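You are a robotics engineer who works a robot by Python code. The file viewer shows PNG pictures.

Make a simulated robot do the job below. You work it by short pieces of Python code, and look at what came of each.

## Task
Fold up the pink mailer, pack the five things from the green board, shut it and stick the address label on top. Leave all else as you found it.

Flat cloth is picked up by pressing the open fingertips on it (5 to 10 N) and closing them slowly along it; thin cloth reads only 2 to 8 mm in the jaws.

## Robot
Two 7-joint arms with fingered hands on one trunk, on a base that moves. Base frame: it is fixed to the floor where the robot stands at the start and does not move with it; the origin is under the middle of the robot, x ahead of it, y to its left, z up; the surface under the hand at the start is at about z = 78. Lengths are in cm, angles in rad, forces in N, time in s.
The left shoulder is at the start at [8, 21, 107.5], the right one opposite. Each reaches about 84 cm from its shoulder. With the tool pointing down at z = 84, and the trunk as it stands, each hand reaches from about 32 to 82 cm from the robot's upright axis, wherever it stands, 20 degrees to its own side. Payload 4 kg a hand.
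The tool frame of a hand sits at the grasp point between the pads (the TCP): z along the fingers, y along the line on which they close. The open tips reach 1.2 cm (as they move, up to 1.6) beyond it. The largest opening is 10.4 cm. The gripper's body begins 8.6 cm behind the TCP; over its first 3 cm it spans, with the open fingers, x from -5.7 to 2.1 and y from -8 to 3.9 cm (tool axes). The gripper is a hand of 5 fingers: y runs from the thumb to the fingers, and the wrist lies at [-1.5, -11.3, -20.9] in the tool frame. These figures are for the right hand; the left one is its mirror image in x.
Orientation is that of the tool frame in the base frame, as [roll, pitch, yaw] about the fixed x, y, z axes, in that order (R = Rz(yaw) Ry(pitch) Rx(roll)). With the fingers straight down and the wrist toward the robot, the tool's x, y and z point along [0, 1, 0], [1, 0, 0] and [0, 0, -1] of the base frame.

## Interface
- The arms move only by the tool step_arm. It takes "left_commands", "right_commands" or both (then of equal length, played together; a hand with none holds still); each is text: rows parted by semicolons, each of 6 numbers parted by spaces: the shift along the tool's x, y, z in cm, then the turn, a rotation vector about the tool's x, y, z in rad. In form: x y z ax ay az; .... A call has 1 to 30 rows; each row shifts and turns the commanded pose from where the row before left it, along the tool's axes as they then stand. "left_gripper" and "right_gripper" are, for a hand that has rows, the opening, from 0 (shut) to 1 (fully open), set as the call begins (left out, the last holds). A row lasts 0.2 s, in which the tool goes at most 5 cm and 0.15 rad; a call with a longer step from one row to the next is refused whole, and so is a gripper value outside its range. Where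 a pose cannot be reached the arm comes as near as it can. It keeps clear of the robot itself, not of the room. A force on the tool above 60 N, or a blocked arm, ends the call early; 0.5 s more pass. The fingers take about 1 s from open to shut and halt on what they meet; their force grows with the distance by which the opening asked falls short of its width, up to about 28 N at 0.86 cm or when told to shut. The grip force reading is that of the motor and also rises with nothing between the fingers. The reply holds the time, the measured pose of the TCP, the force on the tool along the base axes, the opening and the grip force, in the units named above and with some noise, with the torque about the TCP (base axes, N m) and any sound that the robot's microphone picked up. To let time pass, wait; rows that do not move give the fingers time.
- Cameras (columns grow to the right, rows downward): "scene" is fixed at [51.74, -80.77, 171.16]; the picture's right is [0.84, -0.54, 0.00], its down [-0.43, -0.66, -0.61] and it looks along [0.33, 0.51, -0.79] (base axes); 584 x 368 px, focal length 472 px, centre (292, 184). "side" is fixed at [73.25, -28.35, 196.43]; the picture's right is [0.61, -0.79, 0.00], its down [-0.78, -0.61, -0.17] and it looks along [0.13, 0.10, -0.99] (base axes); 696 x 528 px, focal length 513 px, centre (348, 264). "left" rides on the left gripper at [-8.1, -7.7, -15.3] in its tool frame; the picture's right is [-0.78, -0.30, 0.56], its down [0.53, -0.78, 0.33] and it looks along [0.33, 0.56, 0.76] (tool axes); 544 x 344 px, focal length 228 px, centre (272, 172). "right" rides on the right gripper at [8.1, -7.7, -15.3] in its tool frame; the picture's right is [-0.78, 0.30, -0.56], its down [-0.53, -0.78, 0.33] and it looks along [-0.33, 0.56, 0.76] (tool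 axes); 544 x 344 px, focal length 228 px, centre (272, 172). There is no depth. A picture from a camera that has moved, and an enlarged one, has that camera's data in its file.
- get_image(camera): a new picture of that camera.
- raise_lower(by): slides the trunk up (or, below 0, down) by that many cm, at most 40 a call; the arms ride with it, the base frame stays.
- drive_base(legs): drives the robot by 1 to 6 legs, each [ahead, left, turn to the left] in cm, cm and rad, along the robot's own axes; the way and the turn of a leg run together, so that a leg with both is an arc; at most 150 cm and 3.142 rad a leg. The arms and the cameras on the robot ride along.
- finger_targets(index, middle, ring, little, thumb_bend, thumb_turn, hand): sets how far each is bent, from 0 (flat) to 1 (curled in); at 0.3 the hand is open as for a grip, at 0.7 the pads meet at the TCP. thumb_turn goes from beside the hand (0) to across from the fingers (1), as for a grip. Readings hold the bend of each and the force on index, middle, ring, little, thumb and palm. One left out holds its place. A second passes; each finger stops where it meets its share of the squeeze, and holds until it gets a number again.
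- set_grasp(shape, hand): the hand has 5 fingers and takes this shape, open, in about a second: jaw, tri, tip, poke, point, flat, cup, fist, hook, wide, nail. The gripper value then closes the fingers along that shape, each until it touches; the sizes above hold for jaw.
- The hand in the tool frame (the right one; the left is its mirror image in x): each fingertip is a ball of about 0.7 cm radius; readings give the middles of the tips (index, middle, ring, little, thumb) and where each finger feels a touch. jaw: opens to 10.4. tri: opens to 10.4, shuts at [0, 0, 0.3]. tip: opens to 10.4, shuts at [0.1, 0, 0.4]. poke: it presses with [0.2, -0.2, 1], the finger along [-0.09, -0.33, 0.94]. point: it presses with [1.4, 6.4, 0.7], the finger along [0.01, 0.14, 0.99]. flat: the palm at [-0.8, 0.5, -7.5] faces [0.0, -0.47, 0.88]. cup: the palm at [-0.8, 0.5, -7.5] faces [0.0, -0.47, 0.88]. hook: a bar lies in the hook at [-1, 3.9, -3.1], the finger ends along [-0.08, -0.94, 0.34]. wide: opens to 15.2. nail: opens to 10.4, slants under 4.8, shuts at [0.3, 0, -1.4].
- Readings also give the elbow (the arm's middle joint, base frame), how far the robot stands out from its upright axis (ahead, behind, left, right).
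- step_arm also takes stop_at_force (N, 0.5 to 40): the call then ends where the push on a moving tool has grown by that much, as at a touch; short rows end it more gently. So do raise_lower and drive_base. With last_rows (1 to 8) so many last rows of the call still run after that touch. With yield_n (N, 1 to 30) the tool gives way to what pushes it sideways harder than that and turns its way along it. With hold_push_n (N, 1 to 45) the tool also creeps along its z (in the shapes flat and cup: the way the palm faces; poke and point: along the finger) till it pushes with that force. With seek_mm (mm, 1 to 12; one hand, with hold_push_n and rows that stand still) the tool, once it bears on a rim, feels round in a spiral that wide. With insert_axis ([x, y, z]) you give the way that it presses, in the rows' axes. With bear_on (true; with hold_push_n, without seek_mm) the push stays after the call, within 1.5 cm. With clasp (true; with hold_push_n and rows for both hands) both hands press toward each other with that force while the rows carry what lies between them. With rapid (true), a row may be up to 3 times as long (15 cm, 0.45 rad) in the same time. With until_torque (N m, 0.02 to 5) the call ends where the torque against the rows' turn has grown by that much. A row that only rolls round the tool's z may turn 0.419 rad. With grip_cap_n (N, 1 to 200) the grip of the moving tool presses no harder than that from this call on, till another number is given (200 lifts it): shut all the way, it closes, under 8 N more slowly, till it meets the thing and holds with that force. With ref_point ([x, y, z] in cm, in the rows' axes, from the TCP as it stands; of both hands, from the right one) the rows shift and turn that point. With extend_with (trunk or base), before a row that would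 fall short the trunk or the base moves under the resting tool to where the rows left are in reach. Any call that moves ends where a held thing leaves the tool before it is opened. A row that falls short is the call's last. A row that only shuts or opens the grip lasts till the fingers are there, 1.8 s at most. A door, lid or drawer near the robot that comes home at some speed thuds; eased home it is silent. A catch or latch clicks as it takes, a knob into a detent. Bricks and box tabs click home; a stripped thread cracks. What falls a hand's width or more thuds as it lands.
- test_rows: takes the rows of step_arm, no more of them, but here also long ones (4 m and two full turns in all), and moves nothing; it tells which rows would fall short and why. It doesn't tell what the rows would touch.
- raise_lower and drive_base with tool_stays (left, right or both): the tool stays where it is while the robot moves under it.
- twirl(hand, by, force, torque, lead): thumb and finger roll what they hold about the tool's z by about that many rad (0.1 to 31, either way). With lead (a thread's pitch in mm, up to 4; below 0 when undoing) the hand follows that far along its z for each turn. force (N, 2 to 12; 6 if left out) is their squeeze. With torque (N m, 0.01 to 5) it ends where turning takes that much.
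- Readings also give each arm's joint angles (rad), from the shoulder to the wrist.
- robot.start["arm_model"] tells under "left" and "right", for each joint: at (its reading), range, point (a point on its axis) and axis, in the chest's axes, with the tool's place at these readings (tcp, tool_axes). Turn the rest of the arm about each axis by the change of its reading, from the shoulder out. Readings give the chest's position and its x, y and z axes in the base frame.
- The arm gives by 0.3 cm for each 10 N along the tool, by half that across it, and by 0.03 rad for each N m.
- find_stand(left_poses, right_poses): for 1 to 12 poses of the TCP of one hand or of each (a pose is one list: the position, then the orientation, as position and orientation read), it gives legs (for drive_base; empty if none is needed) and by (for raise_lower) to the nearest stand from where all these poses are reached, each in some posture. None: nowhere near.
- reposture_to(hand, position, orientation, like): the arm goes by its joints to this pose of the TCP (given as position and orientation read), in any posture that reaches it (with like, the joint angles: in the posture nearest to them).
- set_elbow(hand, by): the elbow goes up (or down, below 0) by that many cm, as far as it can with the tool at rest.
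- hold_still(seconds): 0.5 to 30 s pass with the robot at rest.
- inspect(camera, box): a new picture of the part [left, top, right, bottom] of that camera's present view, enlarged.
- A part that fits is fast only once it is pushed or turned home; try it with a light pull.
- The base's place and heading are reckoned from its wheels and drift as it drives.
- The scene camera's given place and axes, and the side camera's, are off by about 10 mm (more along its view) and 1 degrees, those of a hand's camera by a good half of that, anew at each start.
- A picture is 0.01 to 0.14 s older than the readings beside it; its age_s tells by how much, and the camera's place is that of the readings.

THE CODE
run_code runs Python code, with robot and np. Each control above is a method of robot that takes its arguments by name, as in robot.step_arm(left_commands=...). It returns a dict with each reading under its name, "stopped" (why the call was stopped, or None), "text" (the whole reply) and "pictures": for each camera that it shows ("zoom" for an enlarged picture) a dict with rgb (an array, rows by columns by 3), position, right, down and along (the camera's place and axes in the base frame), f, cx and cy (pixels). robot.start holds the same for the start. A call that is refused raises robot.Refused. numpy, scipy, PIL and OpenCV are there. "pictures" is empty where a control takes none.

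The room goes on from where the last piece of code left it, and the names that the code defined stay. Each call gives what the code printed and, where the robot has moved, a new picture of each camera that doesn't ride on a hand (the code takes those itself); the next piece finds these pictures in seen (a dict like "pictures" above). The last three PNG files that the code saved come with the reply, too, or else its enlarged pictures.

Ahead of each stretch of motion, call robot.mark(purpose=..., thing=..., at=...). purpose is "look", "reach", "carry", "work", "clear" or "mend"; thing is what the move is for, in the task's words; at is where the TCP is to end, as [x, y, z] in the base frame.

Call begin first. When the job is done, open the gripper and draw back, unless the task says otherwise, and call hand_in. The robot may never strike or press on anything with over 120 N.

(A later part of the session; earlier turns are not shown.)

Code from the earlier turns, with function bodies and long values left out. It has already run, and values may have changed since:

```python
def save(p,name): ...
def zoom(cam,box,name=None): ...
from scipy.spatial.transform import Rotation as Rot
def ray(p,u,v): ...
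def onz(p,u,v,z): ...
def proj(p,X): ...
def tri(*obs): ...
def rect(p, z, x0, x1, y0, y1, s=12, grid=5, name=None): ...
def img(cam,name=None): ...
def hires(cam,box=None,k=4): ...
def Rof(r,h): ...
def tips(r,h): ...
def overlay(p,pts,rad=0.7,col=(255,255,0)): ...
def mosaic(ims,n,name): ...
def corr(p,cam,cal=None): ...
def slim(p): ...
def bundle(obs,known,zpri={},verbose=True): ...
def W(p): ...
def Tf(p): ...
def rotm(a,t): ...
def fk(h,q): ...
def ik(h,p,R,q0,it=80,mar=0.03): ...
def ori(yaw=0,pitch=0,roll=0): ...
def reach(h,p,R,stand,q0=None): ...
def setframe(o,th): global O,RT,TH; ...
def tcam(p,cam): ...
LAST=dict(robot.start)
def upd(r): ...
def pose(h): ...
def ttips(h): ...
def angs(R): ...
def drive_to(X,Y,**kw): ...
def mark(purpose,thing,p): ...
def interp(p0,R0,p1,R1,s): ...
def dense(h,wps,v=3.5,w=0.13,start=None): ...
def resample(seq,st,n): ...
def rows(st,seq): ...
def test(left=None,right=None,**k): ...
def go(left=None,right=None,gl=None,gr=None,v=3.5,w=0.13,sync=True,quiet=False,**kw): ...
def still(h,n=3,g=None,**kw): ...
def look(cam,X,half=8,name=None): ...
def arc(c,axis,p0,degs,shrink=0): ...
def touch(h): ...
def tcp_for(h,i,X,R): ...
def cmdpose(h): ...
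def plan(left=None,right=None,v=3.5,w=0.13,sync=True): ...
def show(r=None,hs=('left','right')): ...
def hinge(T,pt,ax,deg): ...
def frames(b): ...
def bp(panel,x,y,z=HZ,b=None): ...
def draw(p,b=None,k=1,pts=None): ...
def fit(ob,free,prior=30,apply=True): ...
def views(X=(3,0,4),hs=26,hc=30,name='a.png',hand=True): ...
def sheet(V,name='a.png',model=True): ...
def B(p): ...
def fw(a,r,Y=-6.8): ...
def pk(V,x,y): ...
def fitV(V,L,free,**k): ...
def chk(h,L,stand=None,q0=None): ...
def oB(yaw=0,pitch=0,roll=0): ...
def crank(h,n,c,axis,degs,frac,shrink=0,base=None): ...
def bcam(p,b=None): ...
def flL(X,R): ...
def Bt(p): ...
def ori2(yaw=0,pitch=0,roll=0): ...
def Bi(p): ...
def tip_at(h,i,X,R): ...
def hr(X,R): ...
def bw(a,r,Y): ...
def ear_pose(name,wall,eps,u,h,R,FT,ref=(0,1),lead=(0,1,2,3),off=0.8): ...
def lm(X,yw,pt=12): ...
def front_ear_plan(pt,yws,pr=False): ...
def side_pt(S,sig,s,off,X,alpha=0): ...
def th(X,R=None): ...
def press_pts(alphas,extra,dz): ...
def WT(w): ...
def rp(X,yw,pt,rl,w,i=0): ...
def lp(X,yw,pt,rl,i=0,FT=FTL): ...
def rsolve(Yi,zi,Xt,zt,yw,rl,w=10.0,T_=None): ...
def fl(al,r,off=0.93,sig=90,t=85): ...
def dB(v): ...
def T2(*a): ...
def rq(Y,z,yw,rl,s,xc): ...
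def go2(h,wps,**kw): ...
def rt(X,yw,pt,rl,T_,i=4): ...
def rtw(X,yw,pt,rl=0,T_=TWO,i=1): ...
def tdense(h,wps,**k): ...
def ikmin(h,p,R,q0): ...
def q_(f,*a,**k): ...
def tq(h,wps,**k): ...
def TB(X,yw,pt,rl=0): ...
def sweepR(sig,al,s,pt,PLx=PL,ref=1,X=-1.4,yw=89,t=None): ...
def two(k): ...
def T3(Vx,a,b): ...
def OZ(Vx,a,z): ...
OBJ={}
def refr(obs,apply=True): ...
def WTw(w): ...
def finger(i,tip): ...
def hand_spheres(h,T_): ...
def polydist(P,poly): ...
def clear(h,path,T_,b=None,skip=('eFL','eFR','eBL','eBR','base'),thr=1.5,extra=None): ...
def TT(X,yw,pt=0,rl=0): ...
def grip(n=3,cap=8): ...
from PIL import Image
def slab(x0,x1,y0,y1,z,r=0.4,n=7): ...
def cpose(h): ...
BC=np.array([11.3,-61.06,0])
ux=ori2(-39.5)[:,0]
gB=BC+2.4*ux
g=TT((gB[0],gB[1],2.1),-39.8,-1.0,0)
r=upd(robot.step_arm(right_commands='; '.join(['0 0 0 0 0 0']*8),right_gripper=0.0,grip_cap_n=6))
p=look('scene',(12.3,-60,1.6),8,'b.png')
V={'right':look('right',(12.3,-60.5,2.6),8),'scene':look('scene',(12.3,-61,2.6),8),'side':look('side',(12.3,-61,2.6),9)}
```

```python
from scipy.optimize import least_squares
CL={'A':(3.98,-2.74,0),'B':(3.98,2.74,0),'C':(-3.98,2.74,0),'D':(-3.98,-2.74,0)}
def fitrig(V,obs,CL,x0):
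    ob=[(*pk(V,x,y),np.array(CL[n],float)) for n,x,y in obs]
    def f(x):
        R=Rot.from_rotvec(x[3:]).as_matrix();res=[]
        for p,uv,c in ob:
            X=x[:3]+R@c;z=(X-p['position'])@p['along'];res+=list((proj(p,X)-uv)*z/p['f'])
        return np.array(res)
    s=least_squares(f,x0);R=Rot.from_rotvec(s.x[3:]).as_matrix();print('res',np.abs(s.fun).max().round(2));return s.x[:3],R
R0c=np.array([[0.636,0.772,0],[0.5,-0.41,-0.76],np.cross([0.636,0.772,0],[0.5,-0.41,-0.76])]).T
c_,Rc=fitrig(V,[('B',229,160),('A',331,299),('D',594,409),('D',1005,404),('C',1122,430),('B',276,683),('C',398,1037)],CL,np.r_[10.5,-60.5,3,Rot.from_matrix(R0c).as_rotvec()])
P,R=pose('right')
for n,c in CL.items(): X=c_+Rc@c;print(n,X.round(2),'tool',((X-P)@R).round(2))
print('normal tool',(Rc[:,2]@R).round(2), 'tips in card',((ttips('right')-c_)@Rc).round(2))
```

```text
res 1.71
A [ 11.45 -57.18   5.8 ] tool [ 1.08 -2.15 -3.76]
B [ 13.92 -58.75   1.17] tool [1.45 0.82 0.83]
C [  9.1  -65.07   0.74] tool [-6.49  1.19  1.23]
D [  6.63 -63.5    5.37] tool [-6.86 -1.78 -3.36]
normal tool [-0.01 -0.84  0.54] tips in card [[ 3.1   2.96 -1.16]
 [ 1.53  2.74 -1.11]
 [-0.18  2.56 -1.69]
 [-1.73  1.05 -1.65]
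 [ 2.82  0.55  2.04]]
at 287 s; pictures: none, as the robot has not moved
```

```python
for s1,s2 in (('B','C'),('A','C'),('A','D'),('B','D')):
    c_,Rc=fitrig(V,[('B',229,160),('D',594,409),('D',1005,404),('C',1122,430),(s1,276,683),(s2,398,1037)],CL,np.r_[10.5,-60.5,3,Rot.from_matrix(R0c).as_rotvec()])
    print(s1,s2,[(n,(c_+Rc@c).round(2).tolist()) for n,c in CL.items()])
```

```text
res 1.57
B C [('A', [12.18, -57.48, 5.66]), ('B', [14.16, -59.03, 0.79]), ('C', [8.91, -65.01, 0.56]), ('D', [6.94, -63.46, 5.43])]
res 1.26
A C [('A', [13.2, -57.94, 5.12]), ('B', [14.53, -59.78, 0.13]), ('C', [8.63, -65.1, 0.52]), ('D', [7.29, -63.27, 5.5])]
res 0.95
A D [('A', [12.7, -57.72, 5.81]), ('B', [14.9, -59.23, 1.02]), ('C', [9.55, -65.09, 0.4]), ('D', [7.34, -63.57, 5.19])]
res 0.11
B D [('A', [11.04, -57.01, 5.84]), ('B', [14.28, -58.43, 1.65]), ('C', [10.18, -65.2, 0.78]), ('D', [6.94, -63.78, 4.97])]
at 287 s; pictures: none, as the robot has not moved
```

```python
P,R=pose('right');Rh=ori2(-33)
tgt=P+[0,0,1.65]-1.1*Rh[:,0]+0.25*Rh[:,1]
mark('mend','button card',tgt)
r=go2('right',[(P+[0,0,0.9],ori2(-38,-0.7),0.5),(tgt,ori2(-33,0),0.6)],gr=0.225)
print(LAST['right_fingertips'])
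V={'right':look('right',(12.3,-60.5,2.6),8),'scene':look('scene',(12.3,-61,2.6),8)}
sheet(V,'a.png',model=False)
```

```text
right t=288.6 [ 12.19 -60.3    3.72] ypr [-33.   -0.   -0.1] F [ 1.2 -0.1 -0.3] w 3.42 ff [0.1, 0.0, 0.0, 0.1, 0.1, 0.0] elb [-28. -63.  27.] touch None
[[0.6, 2.45, 0.37], [-1.08, 2.36, 0.44], [-2.74, 2.41, 0.02], [-4.27, 2.53, -1.24], [0.0, -2.53, 0.27]]
at 289 s; pictures: scene, side, a.png
```

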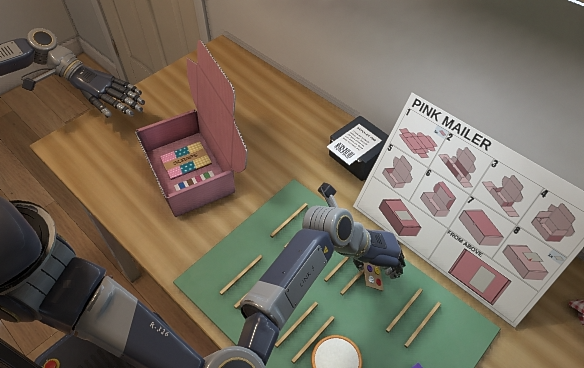

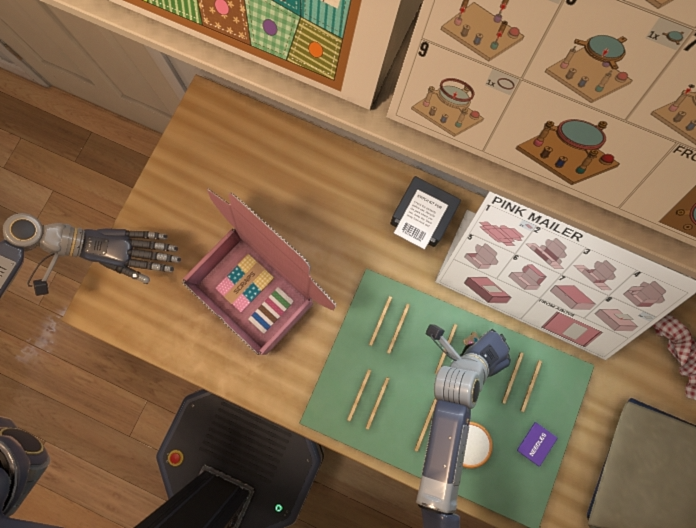

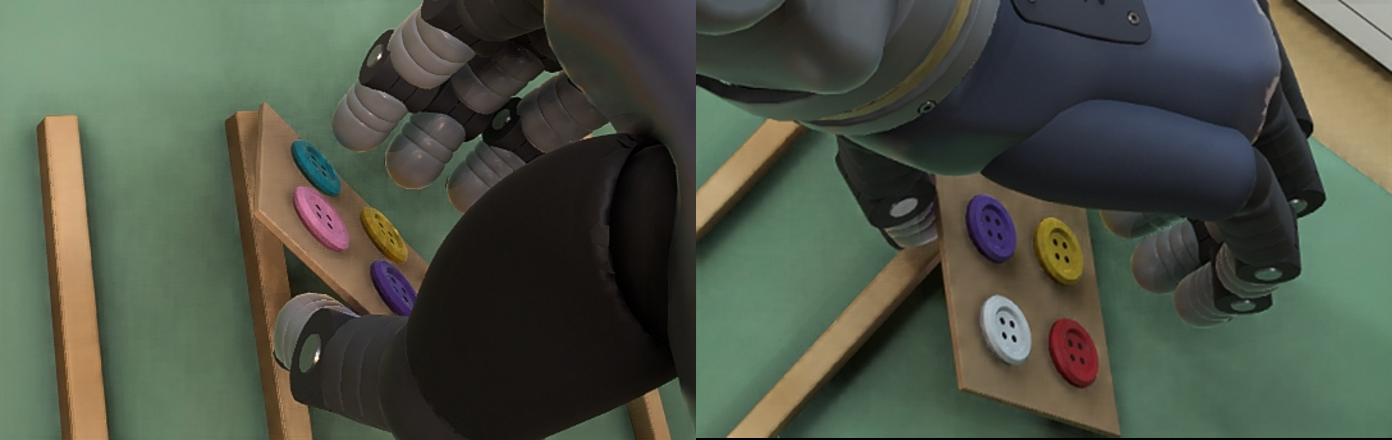

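```python
CL.update({'teal':(2.35,1.2,-0.25),'pink':(2.35,-1.2,-0.25),'yel':(0,1.2,-0.25),'pur':(0,-1.2,-0.25),'red':(-2.35,1.2,-0.25),'whi':(-2.35,-1.2,-0.25)})
c_,Rc=fitrig(V,[('B',263,102),('A',258,213),('D',962,388),('C',1120,437),('teal',317,166),('pink',321,217),('yel',384,233),('pur',394,287),('pur',992,228),('yel',1060,251),('whi',1007,329),('red',1074,352)],CL,np.r_[c_,Rot.from_matrix(Rc).as_rotvec()])
P,R=pose('right')
for n in 'ABCD': X=c_+Rc@CL[n];print(n,X.round(2),'tool',((X-P)@R).round(2))
print('normal tool',(Rc[:,2]@R).round(2), 'tips in card',((ttips('right')-c_)@Rc).round(2))
```

```text
res 0.06
A [ 12.27 -56.87   5.04] tool [ 2.92 -1.8  -1.32]
B [ 15.49 -59.39   1.39] tool [2.57 2.28 2.32]
C [ 10.1  -65.2    0.65] tool [-5.24  0.92  3.08]
D [  6.88 -62.68   4.3 ] tool [-4.89 -3.15 -0.57]
normal tool [ 0.18 -0.65  0.74] tips in card [[ 2.26  1.7  -1.92]
 [ 0.59  1.79 -2.12]
 [-0.99  1.65 -2.76]
 [-2.35  1.   -4.06]
 [ 0.84 -2.04  1.11]]
at 289 s; pictures: none, as the robot has not moved
```

```python
r=upd(robot.step_arm(right_commands='; '.join(['-0.1 0.3 0 0 0 0.03']*4+['0 0 0 0 0 0']*5),right_gripper=0.0,grip_cap_n=8));show(r,['right']);print(LAST['right_gripper_force'],LAST['right_fingertips'])
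V={'right':look('right',(12.3,-60.5,2.6),8),'scene':look('scene',(12.3,-61,2.6),8)}
sheet(V,'a.png',model=False)
```

```text
right t=290.8 [ 12.8  -61.16   3.63] ypr [-39.9  -0.3  -0.1] F [ 0.8 -0.9  1.4] w 0.46 ff [2.7, 1.2, 0.1, 0.0, 3.0, 0.1] elb [-26. -62.  26.] touch [(0, array([ 13.54, -60.92,   3.06])), (1, array([ 12.42, -62.24,   3.  ])), (4, array([ 12.73, -61.21,   3.53]))]
5.8 [[0.59, 0.92, 0.37], [-1.1, 0.92, 0.27], [-2.76, 0.51, -0.04], [-4.29, 0.74, -1.21], [0.03, -0.75, 0.2]]
at 291 s; pictures: scene, side, a.png
```

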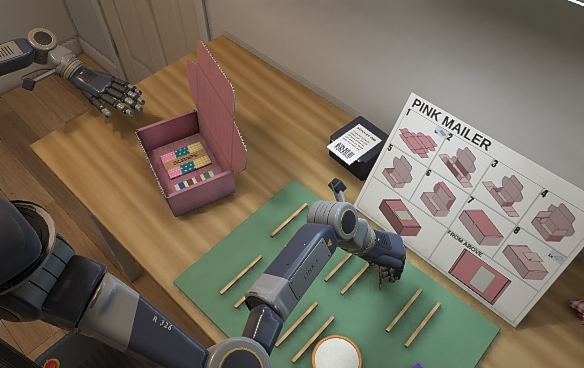

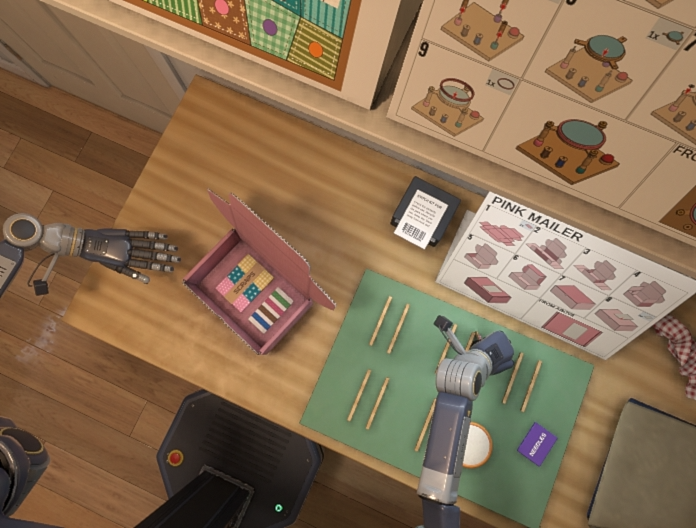

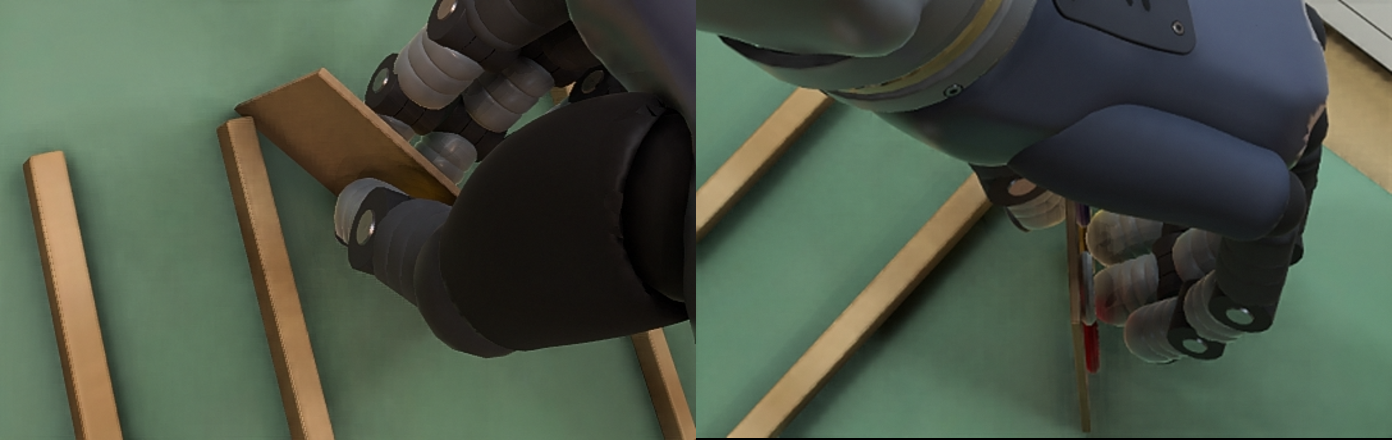

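```python
P,R=pose('right')
Tn=np.array(LAST['right_fingertips'])
ex=np.array([[x,0.1,z,0.3] for x in np.linspace(-5,3,6) for z in (-2.5,0,2.9)])
path=[(P+[0,0,1.8],R,0.7),(*TT((9.5,-55,9.5),-26),2.5),TT((-1.0,-39,12.8),12),TT((-4.5,-24,12.8),52),TB((-1.0,-3.6,12),88,4)]
c=clear('right',dense('right',path,v=1.5,w=0.08),Tn,extra=ex,thr=3);print(c);t=tq('right',path);print(t)
if min([v[0] for v in c.values()]+[3])>1 and 'every row' in t[1]:
    mark('carry','button card',B((-1,-3.6,3.8)))
    r=go(right=path,v=3.0,w=0.12)
    print(LAST['right_gripper_force'],LAST['right_fingertips'],Bi(pose('right')[0]))
    X=pose('right')[0]
    V={'right':look('right',X,9),'scene':look('scene',X-[0,0,4],14),'side':look('side',X-[0,0,4],14),'r2':tcam(img('right'),'right')}
    sheet(V,'a.png',model=False)
```

```text
{'sR': (1.3, 'held', 33), 'tR': (1.2, 'held', 34), 'uR': (1.2, 'held', 34)}
(23, 'every row is in reach')
right t=296.3 [  0.45 -12.57  11.9 ] ypr [70.5  3.7 -0.1] F [0.3 0.2 0.7] w 0.2 ff [3.8, 1.1, 0.8, 0.0, 5.9, 0.1] elb [-14. -53.  29.] touch [(0, array([ -0.06, -12.01,  11.55])), (1, array([  1.37, -12.58,  11.19])), (2, array([  3.18, -13.54,  12.26])), (4, array([  0.51, -12.54,  11.71]))]
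5.6 [[0.56, 0.82, 0.39], [-1.05, 0.72, 0.33], [-2.86, 0.4, 0.0], [-4.32, 0.51, -1.17], [0.02, -0.59, 0.25]] [-1.01 -3.53 11.9 ]
at 296 s; pictures: scene, side, a.png
```

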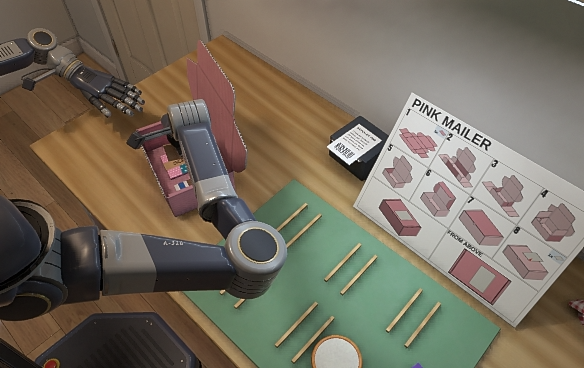

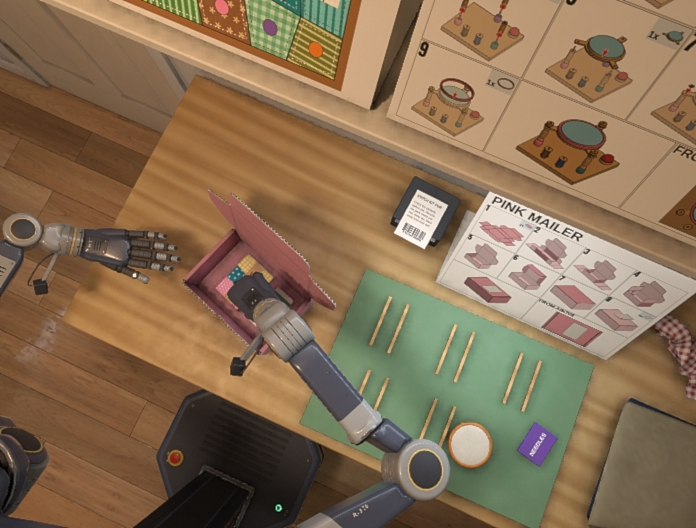

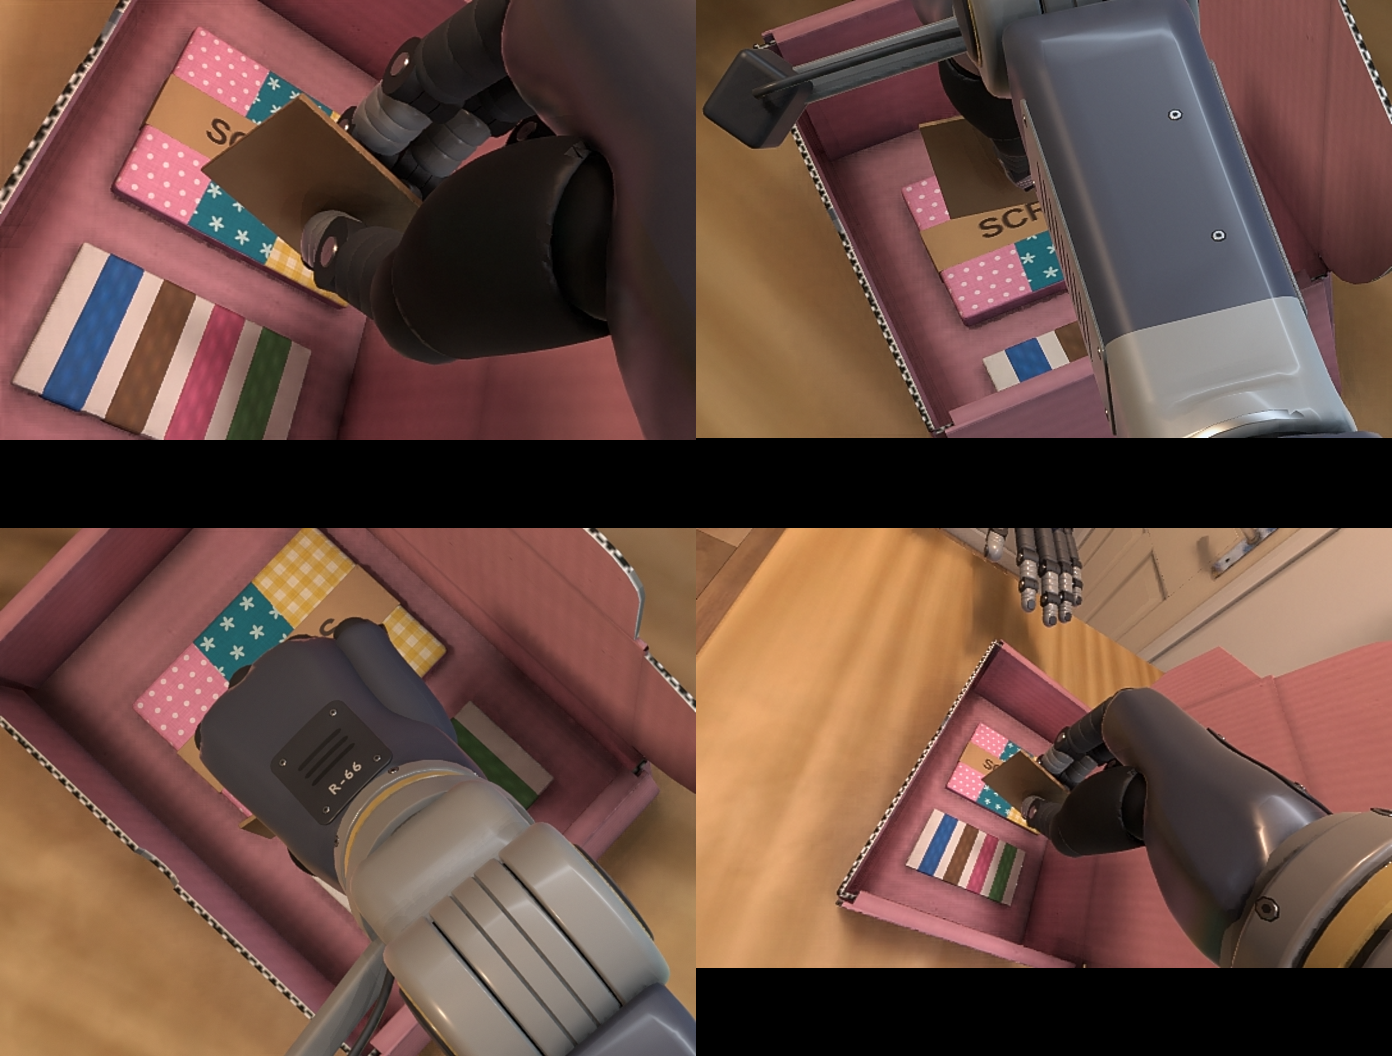

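```python
P,R=pose('right')
A_,e1=T3(V,(300,95),(919,125));B_,e2=T3(V,(202,169),(950,219))
print(e1,e2,'A',((A_-P)@R).round(2),'B',((B_-P)@R).round(2),np.linalg.norm(A_-B_))
p,uv=pk(V,421,200);o,d=ray(p,*uv)
n_=(B_-A_)/np.linalg.norm(B_-A_);t_=((A_-o)@n_)/(d@n_);E_=o+t_*d;print('edge pt',((E_-P)@R).round(2))
for uv in((84,242),(12,384),(311,349)):
    p,u=pk(V,*uv);print('floss',Bi(onz(p,*u,0.72)).round(2))
for uv in((196,27),(113,187)):
    p,u=pk(V,*uv);print('pack',Bi(onz(p,*u,1.05)).round(2))
for uv in((470,702),(553,779)):
    p,u=pk(V,*uv);print('floss side',Bi(onz(p,*u,0.72)).round(2))
for uv in((135,705),(447,652)):
    p,u=pk(V,*uv);print('pack side',Bi(onz(p,*u,1.05)).round(2))
```

```text
2.4 0.4 A [ 3.46  0.67 -2.76] B [3.41 0.37 2.74] 5.500527247455466
edge pt [-0.17 -0.01 -2.83]
floss [-4.97 -3.22  0.72]
floss [-4.96 -8.19  0.72]
floss [ 4.96 -3.2   0.72]
pack [-4.93  7.15  1.05]
pack [-4.99 -1.06  1.05]
floss side [ 4.99 -3.3   0.72]
floss side [ 4.95 -8.21  0.72]
pack side [-4.69  7.24  1.05]
pack side [ 5.91 -1.14  1.05]
at 296 s; pictures: none, as the robot has not moved
```

```python
ex=np.array([[x,0.37+0.19*(x-3.4),z,0.2] for x in np.linspace(-4.4,3.3,6) for z in (-2.6,0,2.6)])
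path=[(*TB((-0.7,-3.7,7),96,11),2.2),(*TB((-0.5,-3.7,3.6),99,15),1.2)]
rel=[TB((-0.4,-4.7,3.7),96,8),TB((-0.3,-5.3,4.5),93,2),TB((-0.5,-5.2,10.5),88,0)]
print(clear('right',dense('right',path,v=1,w=0.05),Tn,extra=ex,thr=3))
print(clear('right',dense('right',rel,v=1,w=0.05,start=path[-1][:2]),WTw(6.2),thr=3),clear('right',[path[-1][:2]],WTw(6.2),thr=3))
print(Bi(path[-1][0]+ex[[2,-1],:3]@path[-1][1].T).round(2))
print(tq('right',path+rel))
```

```text
{'tR': (1.4, 'thenar', 6), 'uR': (1.4, 'thenar', 6), 'sR': (2.0, 'thenar', 6), 'wR': (2.0, 'wrist', 6), 'lid': (2.8, 'palm', 6)}
{'lid': (3.0, 'palm', 0), 'sR': (1.0, 'thenar', 3), 'tR': (0.4, 'thenar', 3), 'uR': (0.4, 'thenar', 2), 'wR': (2.3, 'wrist', 0)} {'lid': (2.8, 'palm', 0), 'sR': (1.4, 'thenar', 0), 'tR': (0.7, 'thenar', 0), 'uR': (0.7, 'thenar', 0), 'wR': (2.0, 'wrist', 0)}
[[ 3.91 -3.41  0.8 ]
 [-3.92 -3.22  1.18]]
(11, 'every row is in reach')
at 296 s; pictures: scene, side
```

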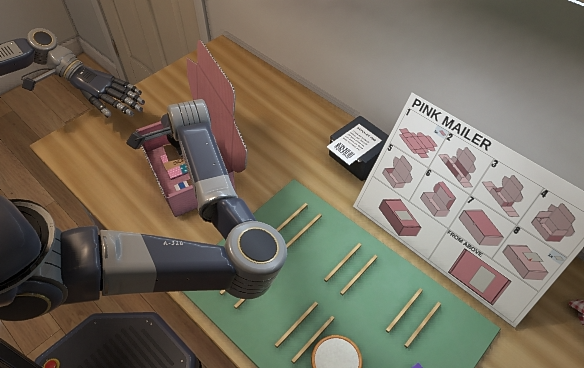

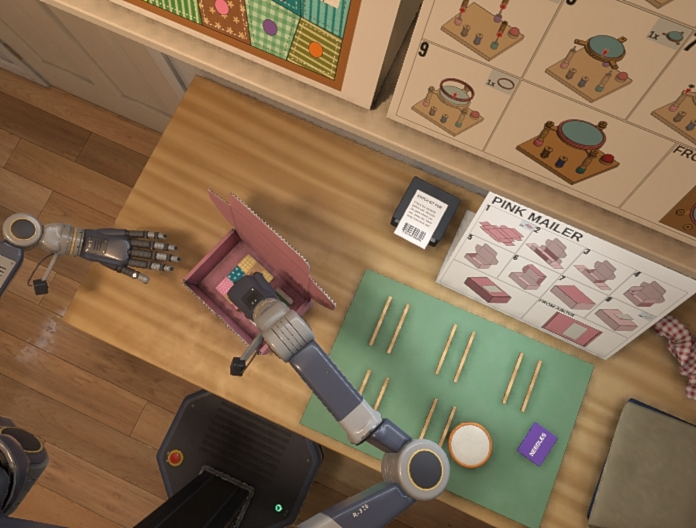

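```python
path=[(*TB((-0.7,-3.8,7),96,11),2.2),(*TB((-0.5,-3.85,3.55),99,15),1.2)]
r=go(right=path,w=0.12)
print(Bi(pose('right')[0]).round(2))
im1=look('right',pose('right')[0],9,'a.png')
mark('clear','button card',rel[-1][0])
r=go2('right',[(*TB((-0.5,-3.9,3.55),99,14),0.05),(*rel[0],0.4),(*rel[1],0.5)],gr=0.41,w=0.1)
im2=look('right',B((0,-4,2)),10,'b.png')
```

```text
right t=298.0 [  0.66 -13.03   3.65] ypr [81.4 15.7 -0.2] F [-0.4 -0.6  2.8] w 0.0 ff [3.7, 1.9, 1.0, 0.0, 5.6, 0.0] elb [-19. -53.  22.] touch [(0, array([  0.  , -12.53,   3.38])), (1, array([  1.66, -12.61,   3.1 ])), (2, array([  3.44, -13.53,   4.02])), (4, array([  0.74, -12.99,   3.44]))]
[-0.67 -3.9   3.65]
right t=301.1 [  0.68 -14.71   4.37] ypr [75.3  1.4  0.3] F [ 0.1 -0.1 -0.2] w 6.26 ff [0.1, 0.0, 0.1, 0.0, 0.1, 0.0] elb [-15. -53.  27.] touch None
at 301 s; pictures: scene, side, a.png, b.png
```

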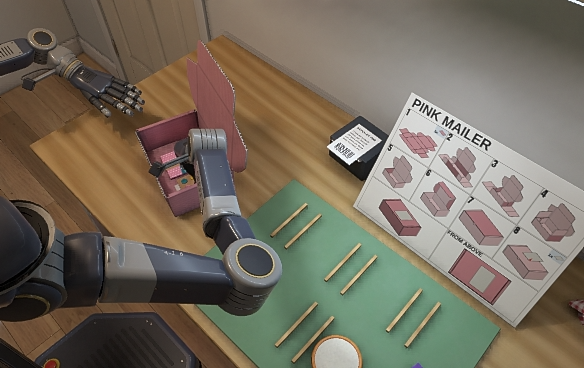

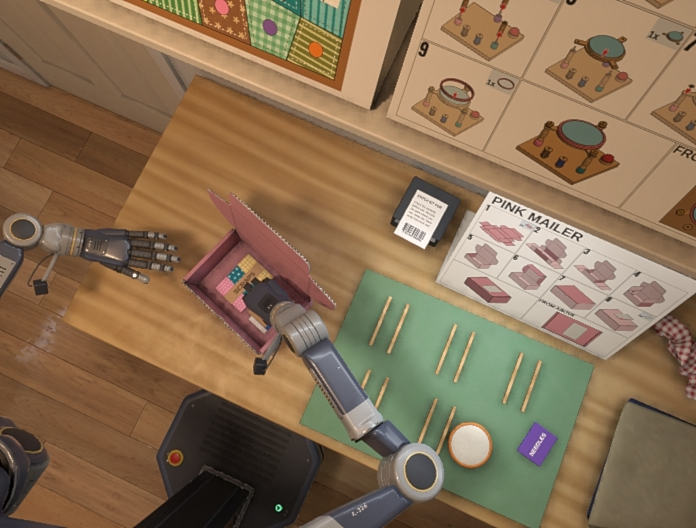

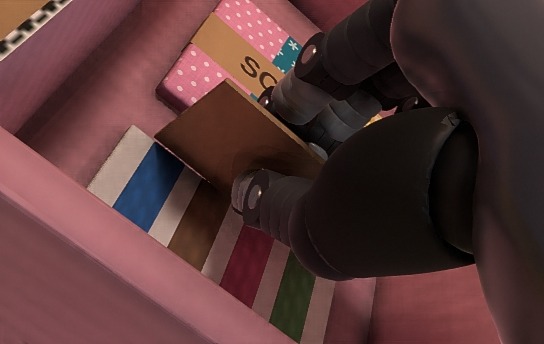

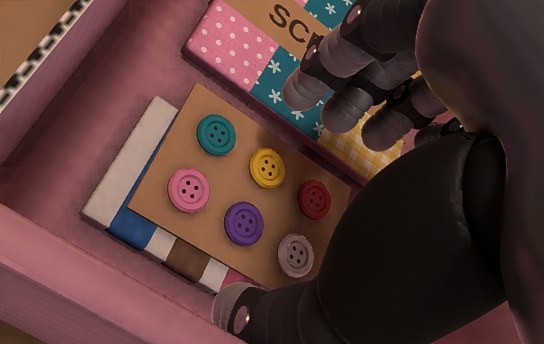

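```python
HC=np.array([-7.7,-67.35,0])
out=[(*TB((-0.5,-5.2,10.5),88,0),3.0),TT((-4.5,-24,11.5),50),TT((-5,-44,11),2),TT((-7.3,-62,8.5),-25),TT((HC[0],HC[1],5.0),-30,1)]
c=clear('right',dense('right',out[1:],v=1.5,w=0.08,start=out[0][:2]),WTw(11.8),thr=3);print(c);t=tq('right',out+[TT((HC[0],HC[1],2.0),-30,1)]);print(t)
chk('right',[(str(i),p,R) for i,(p,R) in enumerate(out[1:]+[TT((HC[0],HC[1],2.0),-30,1)])])
if 'every row' in t[1] and all(v[0]>1 for k_,v in c.items()):
    r=go2('right',out[:1],w=0.12)
    mark('reach','hoop',(HC[0],HC[1],2.0))
    r=go2('right',out[1:],v=3.8,w=0.135,gr=0.77)
    VF={'right':look('right',HC+[0,0,1.5],9),'scene':look('scene',HC+[0,0,1.5],9)}
    circ=[HC+[4.8*np.cos(a),4.8*np.sin(a),z] for a in np.linspace(0,2*np.pi,24,endpoint=False) for z in(1.55,0.75)]
    ims=[overlay(p,circ,rad=0.03).resize((1000,int(1000*p['rgb'].shape[0]/p['rgb'].shape[1])),Image.LANCZOS) for p in VF.values()]
    ims[0].save('a.png');ims[1].save('b.png');print(LAST['right_fingertips'],cpose('right'))
```

```text
{'sR': (2.4, 'thumb', 0), 'tR': (2.4, 'thumb', 0), 'uR': (2.7, 'thumb', 0), 'wR': (2.1, 'little3', 11)}
(23, 'every row is in reach')
right 0 err 0.0 margin 0.53 elb [-23. -60.  25.] wr [-11. -34.  32.] [ 0.93  1.06 -1.57  2.04  0.99 -1.16  0.2 ]
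right 1 err 0.0 margin 0.35 elb [-38. -67.  32.] wr [-16. -46.  32.] [ 1.52  1.3  -1.8   2.19  0.78 -1.06  0.79]
right 2 err 0.0 margin 0.12 elb [-45. -67.  41.] wr [-18. -59.  29.] [ 1.75  1.59 -2.    1.96  0.82 -0.73  1.03]
right 3 err 0.0 margin 0.11 elb [-45. -67.  40.] wr [-19. -63.  26.] [ 1.76  1.55 -2.09  1.79  0.76 -0.61  1.06]
right 4 err 0.0 margin 0.13 elb [-44. -67.  38.] wr [-19. -63.  23.] [ 1.74  1.48 -2.14  1.74  0.66 -0.58  1.12]
right t=302.2 [  0.38 -14.32  10.56] ypr [70.7  0.  -0.3] F [ 0.3 -0.3 -0.4] w 6.26 ff [0.0, 0.1, 0.1, 0.0, 0.0, 0.1] elb [-14. -54.  30.] touch None
right t=306.1 [ -7.84 -67.1    5.08] ypr [-30.    1.    0.1] F [-0.3  0.4  0.4] w 11.79 ff [0.1, 0.0, 0.0, 0.0, 0.0, 0.1] elb [-48. -65.  34.] touch None
[[0.56, 6.44, -0.11], [-1.16, 6.56, -0.01], [-2.78, 6.63, -0.43], [-4.27, 6.47, -2.42], [-0.1, -6.58, -0.19]] [ -7.74 -67.14   5.  ]
at 306 s; pictures: scene, side, a.png, b.png
```

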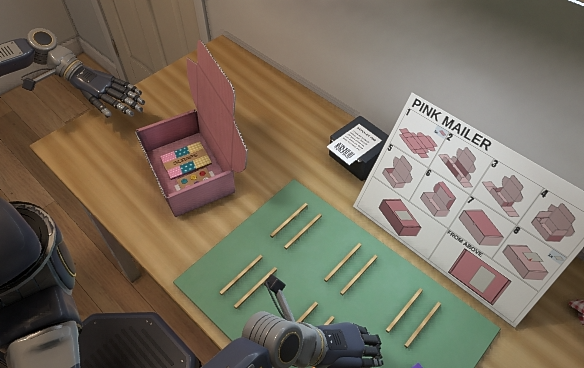

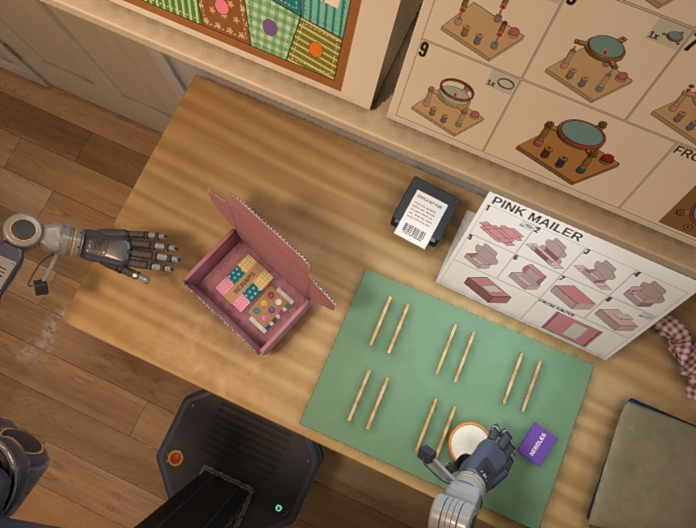

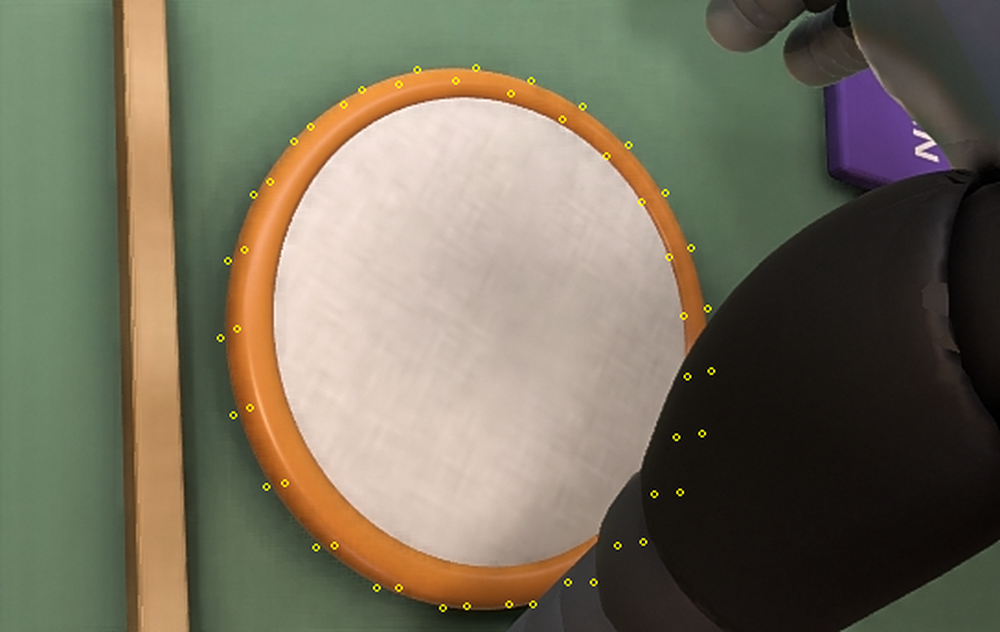

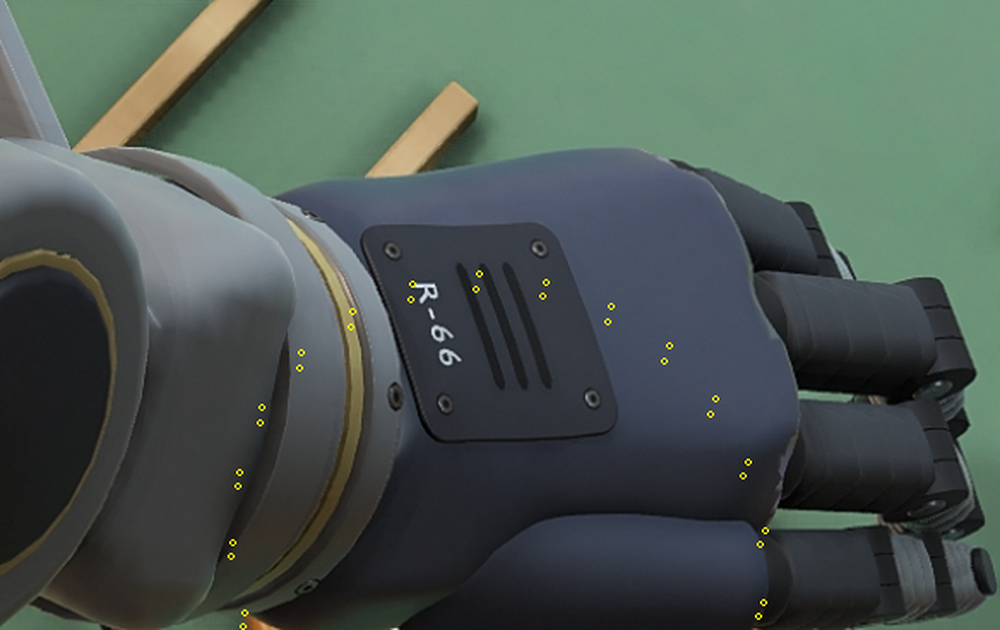

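```python
HC=np.array([-7.68,-67.42,0]);Rh=ori2(-30,1);gp=HC+0.2*Rh[:,0];gp[2]=1.93
r=go(right=[(gp+[0,0,1.0],Rh,1.2),(gp,Rh,0.55)],gr=0.73)
print(ttips('right').round(2),cpose('right'))
p=look('right',HC+[0,0,1.5],9);overlay(p,list(ttips('right')),rad=0.7).save('a.png')
```

```text
right t=308.2 [ -7.41 -67.51   1.93] ypr [-30.    1.    0.1] F [ 1.2 -0.5  0.4] w 11.19 ff [0.0, 0.0, 0.0, 0.1, 0.0, 0.1] elb [-47. -65.  32.] touch None
[[ -1.76 -70.09   1.91]
 [ -2.56 -71.61   1.77]
 [ -3.41 -73.08   2.18]
 [ -4.36 -74.25   4.26]
 [-12.85 -64.37   1.83]] [ -7.5  -67.52   1.77]
at 308 s; pictures: scene, side, a.png
```

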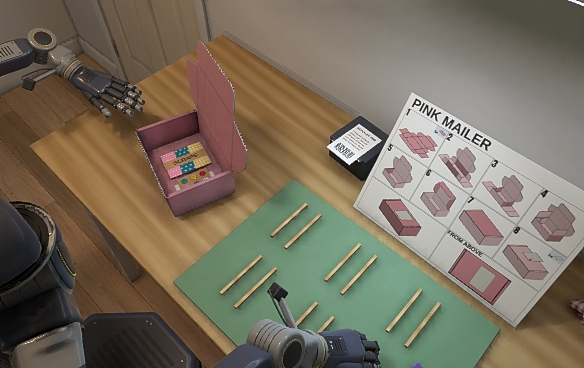

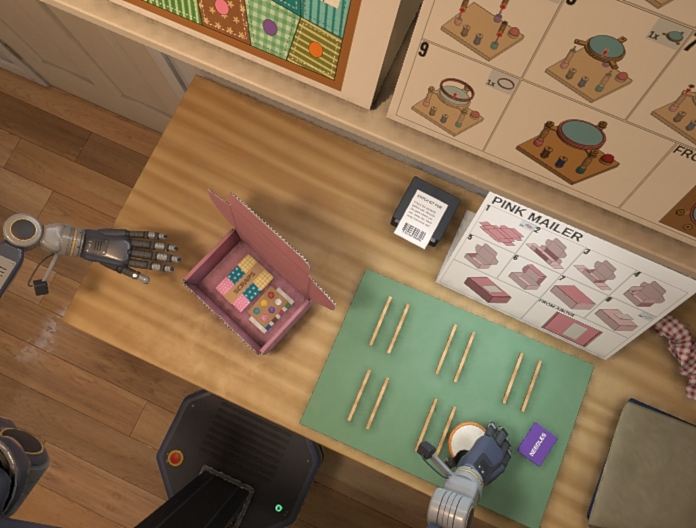

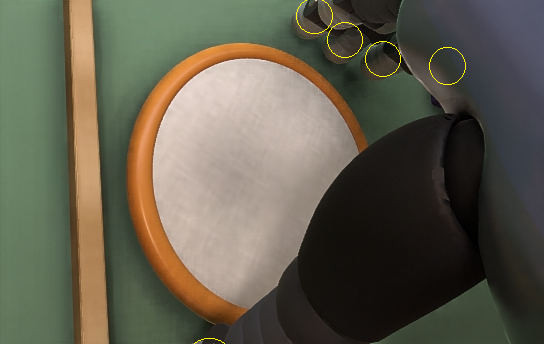

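```python
r=upd(robot.step_arm(right_commands='; '.join(['0 0 0 0 0 0']*8),right_gripper=0.0,grip_cap_n=8));show(r,['right']);print(LAST['right_gripper_force'],ttips('right').round(2),LAST['right_fingertips'])
p=look('right',HC+[0,0,1.5],10);overlay(p,list(ttips('right')),rad=0.7).save('a.png')
```

```text
right t=310.3 [ -7.37 -67.46   1.98] ypr [-30.    1.    0.1] F [-0.5  0.5  3.1] w 9.12 ff [4.3, 4.1, 0.0, 0.0, 8.0, 0.1] elb [-47. -65.  31.] touch [(0, array([ -3.08, -69.27,   1.63])), (1, array([ -3.7 , -70.67,   1.47])), (4, array([-11.58, -64.92,   1.61]))]
8.2 [[ -2.67 -69.55   1.7 ]
 [ -3.6  -70.91   1.72]
 [ -4.88 -72.18   2.11]
 [ -5.41 -73.48   3.4 ]
 [-12.05 -64.74   1.56]] [[0.54, 5.11, 0.37], [-1.1, 4.99, 0.35], [-2.84, 4.52, -0.05], [-4.23, 4.73, -1.34], [0.02, -5.42, 0.32]]
at 310 s; pictures: scene, side, a.png
```

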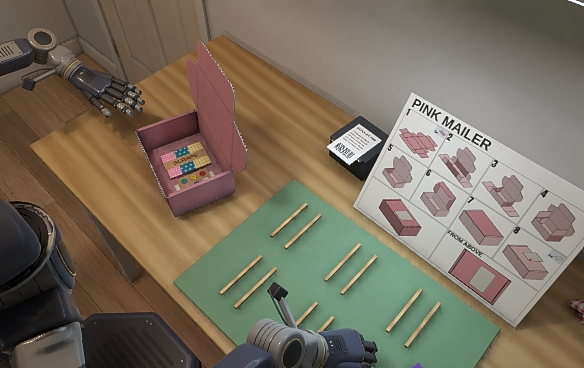

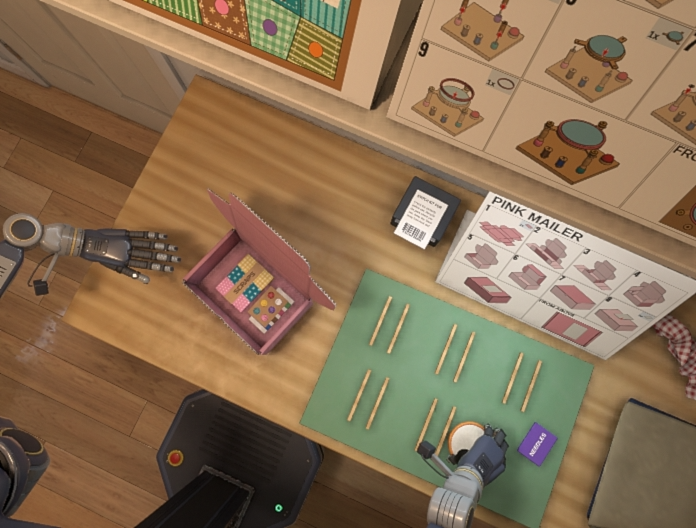

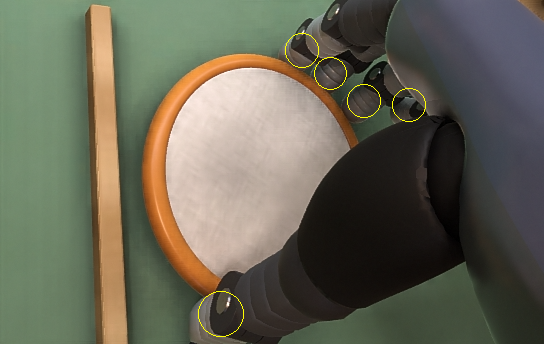

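```python
P,R=pose('right');Tn=np.array(LAST['right_fingertips'])
ex=np.array([[-0.2+4.4*np.cos(a),-0.15+4.4*np.sin(a),0.75,0.45] for a in np.linspace(0,2*np.pi,20,endpoint=False)])
path=[(P+[0,0,2.0],R,0.7),(*TT((-7.3,-62,8.5),-22,1),2.4),TT((-6,-44,11.3),8,1),TT((-5.0,-27,11.6),52,1),TB((-0.3,-1,11.2),88,1),(*TB((0.3,2.2,7),90,1),2.4),(*TB((0.35,2.7,2.45),90,1),1.3)]
c=clear('right',dense('right',path,v=1.5,w=0.08),Tn,extra=ex,thr=3);print(c,clear('right',[path[-1][:2]],WTw(10.4),thr=3));t=tq('right',path);print(t)
if min([v[0] for v in c.values()]+[3])>0.3 and 'every row' in t[1]:
    mark('carry','hoop',path[-1][0])
    r=go(right=path[:1])
    print(LAST['right_gripper_force'],LAST['right_fingertips'])
    if LAST['right_width']>8.8 and LAST['right_finger forces'][4]>4:
        r=go(right=path[1:],v=3.2,w=0.12)
        print(LAST['right_gripper_force'],LAST['right_fingertips'],Bi(pose('right')[0]))
    p=img('right','h.png')
```

```text
{'sR': (2.1, 'held', 38), 'tR': (2.0, 'held', 38), 'uR': (2.0, 'held', 38), 'back': (2.3, 'held', 49), 'lid': (2.2, 'palm', 49), 'sL': (2.0, 'middle2', 49), 'tL': (1.6, 'middle1', 49), 'uL': (1.3, 'middle2', 49)} {'back': (2.3, 'little1', 0), 'lid': (2.2, 'palm', 0), 'sL': (1.5, 'middle2', 0), 'tL': (1.5, 'middle1', 0), 'uL': (0.8, 'middle2', 0)}
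(21, 'every row is in reach')
right t=311.4 [ -7.48 -67.51   3.88] ypr [-30.    1.    0.1] F [-1.3 -0.3 -0.8] w 9.06 ff [4.4, 3.1, 0.1, 0.0, 7.4, 0.0] elb [-47. -66.  35.] touch [(0, array([ -3.16, -69.27,   3.6 ])), (1, array([ -4.03, -70.67,   3.64])), (4, array([-11.6 , -65.  ,   3.54]))]
7.9 [[0.54, 5.11, 0.37], [-1.1, 4.99, 0.35], [-2.84, 4.52, -0.05], [-4.23, 4.73, -1.34], [0.02, -5.42, 0.32]]
right t=317.8 [ 3.89 -6.79  2.25] ypr [72.1  0.8 -0.2] F [-0.3  0.1 -0.1] w 8.79 ff [4.2, 3.1, 0.0, 0.1, 7.1, 0.0] elb [ -9. -45.  32.] touch [(0, array([ 4.73, -2.27,  1.87])), (1, array([ 6.13, -2.71,  1.94])), (4, array([  2.24, -11.42,   1.96]))]
7.4 [[0.54, 5.11, 0.37], [-1.1, 4.99, 0.35], [-2.84, 4.52, -0.05], [-4.23, 4.73, -1.34], [-0.02, -5.38, 0.19]] [0.52 3.02 2.25]
at 318 s; pictures: scene, side, h.png
```

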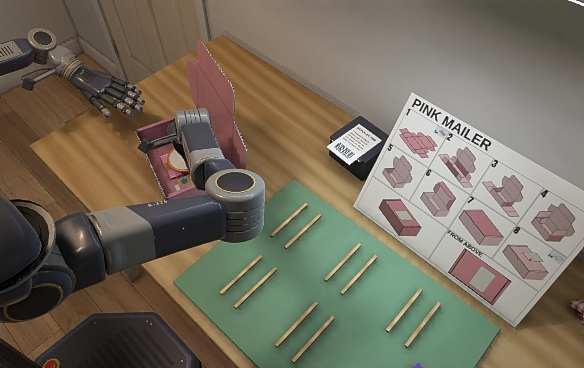

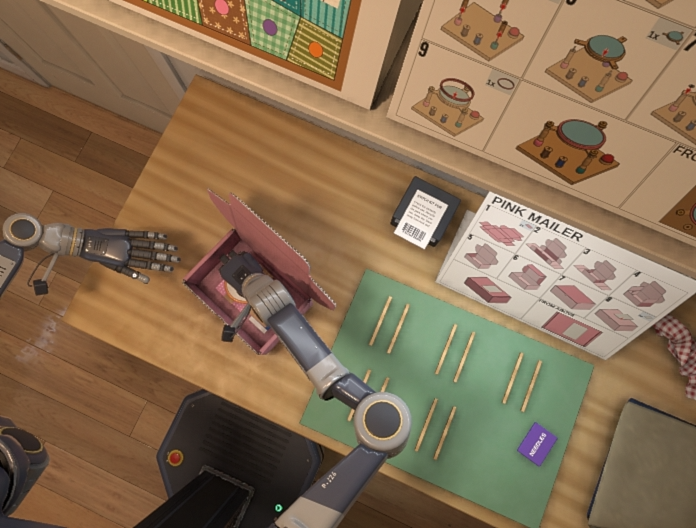

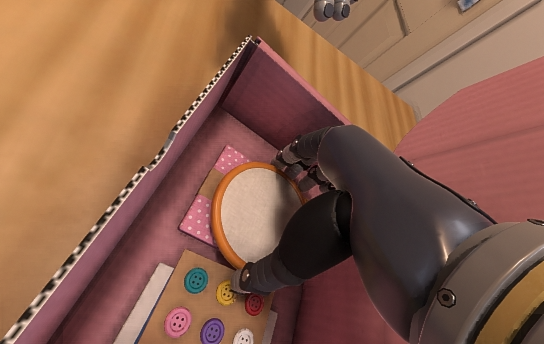

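```python
NC=np.array([-1.5,-80.7,0])
out=[(*TB((0.45,2.8,4.2),90,1),1.2),(*TB((-0.3,0.0,10.6),88,0),3.0),TT((-4.0,-24,11.5),52),TT((-3.5,-48,11),12),TT((-1.8,-73,8.5),-8),TT((NC[0],NC[1],4.8),-12,1)]
c=clear('right',dense('right',out,v=1.5,w=0.08),WTw(10.4),thr=3);print(c);t=tq('right',out+[TT((NC[0],NC[1],2.0),-12,1)]);print(t)
chk('right',[(str(i),p,R) for i,(p,R) in enumerate(out[2:]+[TT((NC[0],NC[1],2.0),-12,1)])])
if 'every row' in t[1] and all(v[0]>0.3 for k_,v in c.items()):
    mark('clear','hoop',out[1][0])
    r=upd(robot.step_arm(right_commands='0 0 0 0 0 0; 0 -0.1 0 0 0 0; 0 0 0 0 0 0',right_gripper=0.675));show(r,['right'])
    r=go2('right',out[:2],w=0.12)
    mark('reach','NEEDLES pack',(NC[0],NC[1],2.0))
    r=go2('right',out[2:],v=4.0,w=0.135,gr=0.6)
    VF={'right':look('right',NC+[0,0,1.3],8),'side':look('side',B((0,0,1)),16)}
    cs=[c_+[0.07,0.25,dz] for c_ in OBJ['needles'] for dz in (0.1,-0.48)]
    ims=[overlay(p,cs,rad=0.04).resize((1000,int(1000*p['rgb'].shape[0]/p['rgb'].shape[1])),Image.LANCZOS) for p in VF.values()]
    ims[0].save('a.png');ims[1].save('b.png');print(LAST['right_fingertips'],cpose('right'))
```

```text
{'back': (2.2, 'little2', 0), 'lid': (2.2, 'little2', 0), 'sL': (1.3, 'middle2', 0), 'tL': (1.1, 'middle2', 1), 'uL': (0.6, 'middle2', 0), 'tR': (1.9, 'thumb', 8), 'uR': (2.0, 'thumb', 8), 'sR': (1.9, 'thumb', 8), 'wR': (1.9, 'little3', 19)}
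(29, 'every row is in reach')
right 0 err 0.0 margin 0.56 elb [-23. -60.  26.] wr [-10. -34.  32.] [ 0.92  1.1  -1.57  2.01  1.04 -1.13  0.15]
right 1 err 0.0 margin 0.24 elb [-41. -64.  26.] wr [-14. -52.  32.] [ 1.62  1.09 -1.6   2.03  1.01 -1.12  0.18]
right 2 err 0.0 margin 0.57 elb [-33. -56.  16.] wr [-13. -73.  29.] [ 1.3   0.71 -0.52  1.37  0.71 -1.44 -0.54]
right 3 err 0.0 margin 0.68 elb [-29. -56.  17.] wr [-13. -80.  26.] [ 1.12  0.79 -0.14  1.02  0.57 -1.32 -0.79]
right 4 err 0.0 margin 0.73 elb [-28. -54.  16.] wr [-13. -80.  23.] [ 1.03  0.76  0.03  0.96  0.48 -1.28 -0.88]
right t=324.1 [ 3.84 -7.15  2.39] ypr [72.1  0.8 -0.2] F [-0.4 -0.2  0. ] w 9.59 ff [0.0, 0.0, 0.0, 0.1, 0.0, 0.1] elb [ -9. -45.  32.] touch None
right t=325.6 [ 2.24 -9.34 10.43] ypr [70.7  0.1  0.1] F [ 0.4 -0.2  0.5] w 9.6 ff [0.0, 0.0, 0.0, 0.1, 0.0, 0.0] elb [ -9. -49.  38.] touch None
right t=330.7 [ -1.75 -80.83   5.09] ypr [-11.9   0.7  -0.2] F [ 0.1  0.8 -0.5] w 9.13 ff [0.1, 0.0, 0.0, 0.0, 0.0, 0.0] elb [-40. -67.  35.] touch None
[[0.49, 4.53, 0.51], [-1.12, 5.32, 0.4], [-2.82, 5.43, 0.07], [-4.2, 5.2, -1.57], [-0.03, -5.24, 0.24]] [ -1.7  -80.79   5.17]
at 331 s; pictures: scene, side, a.png, b.png
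```

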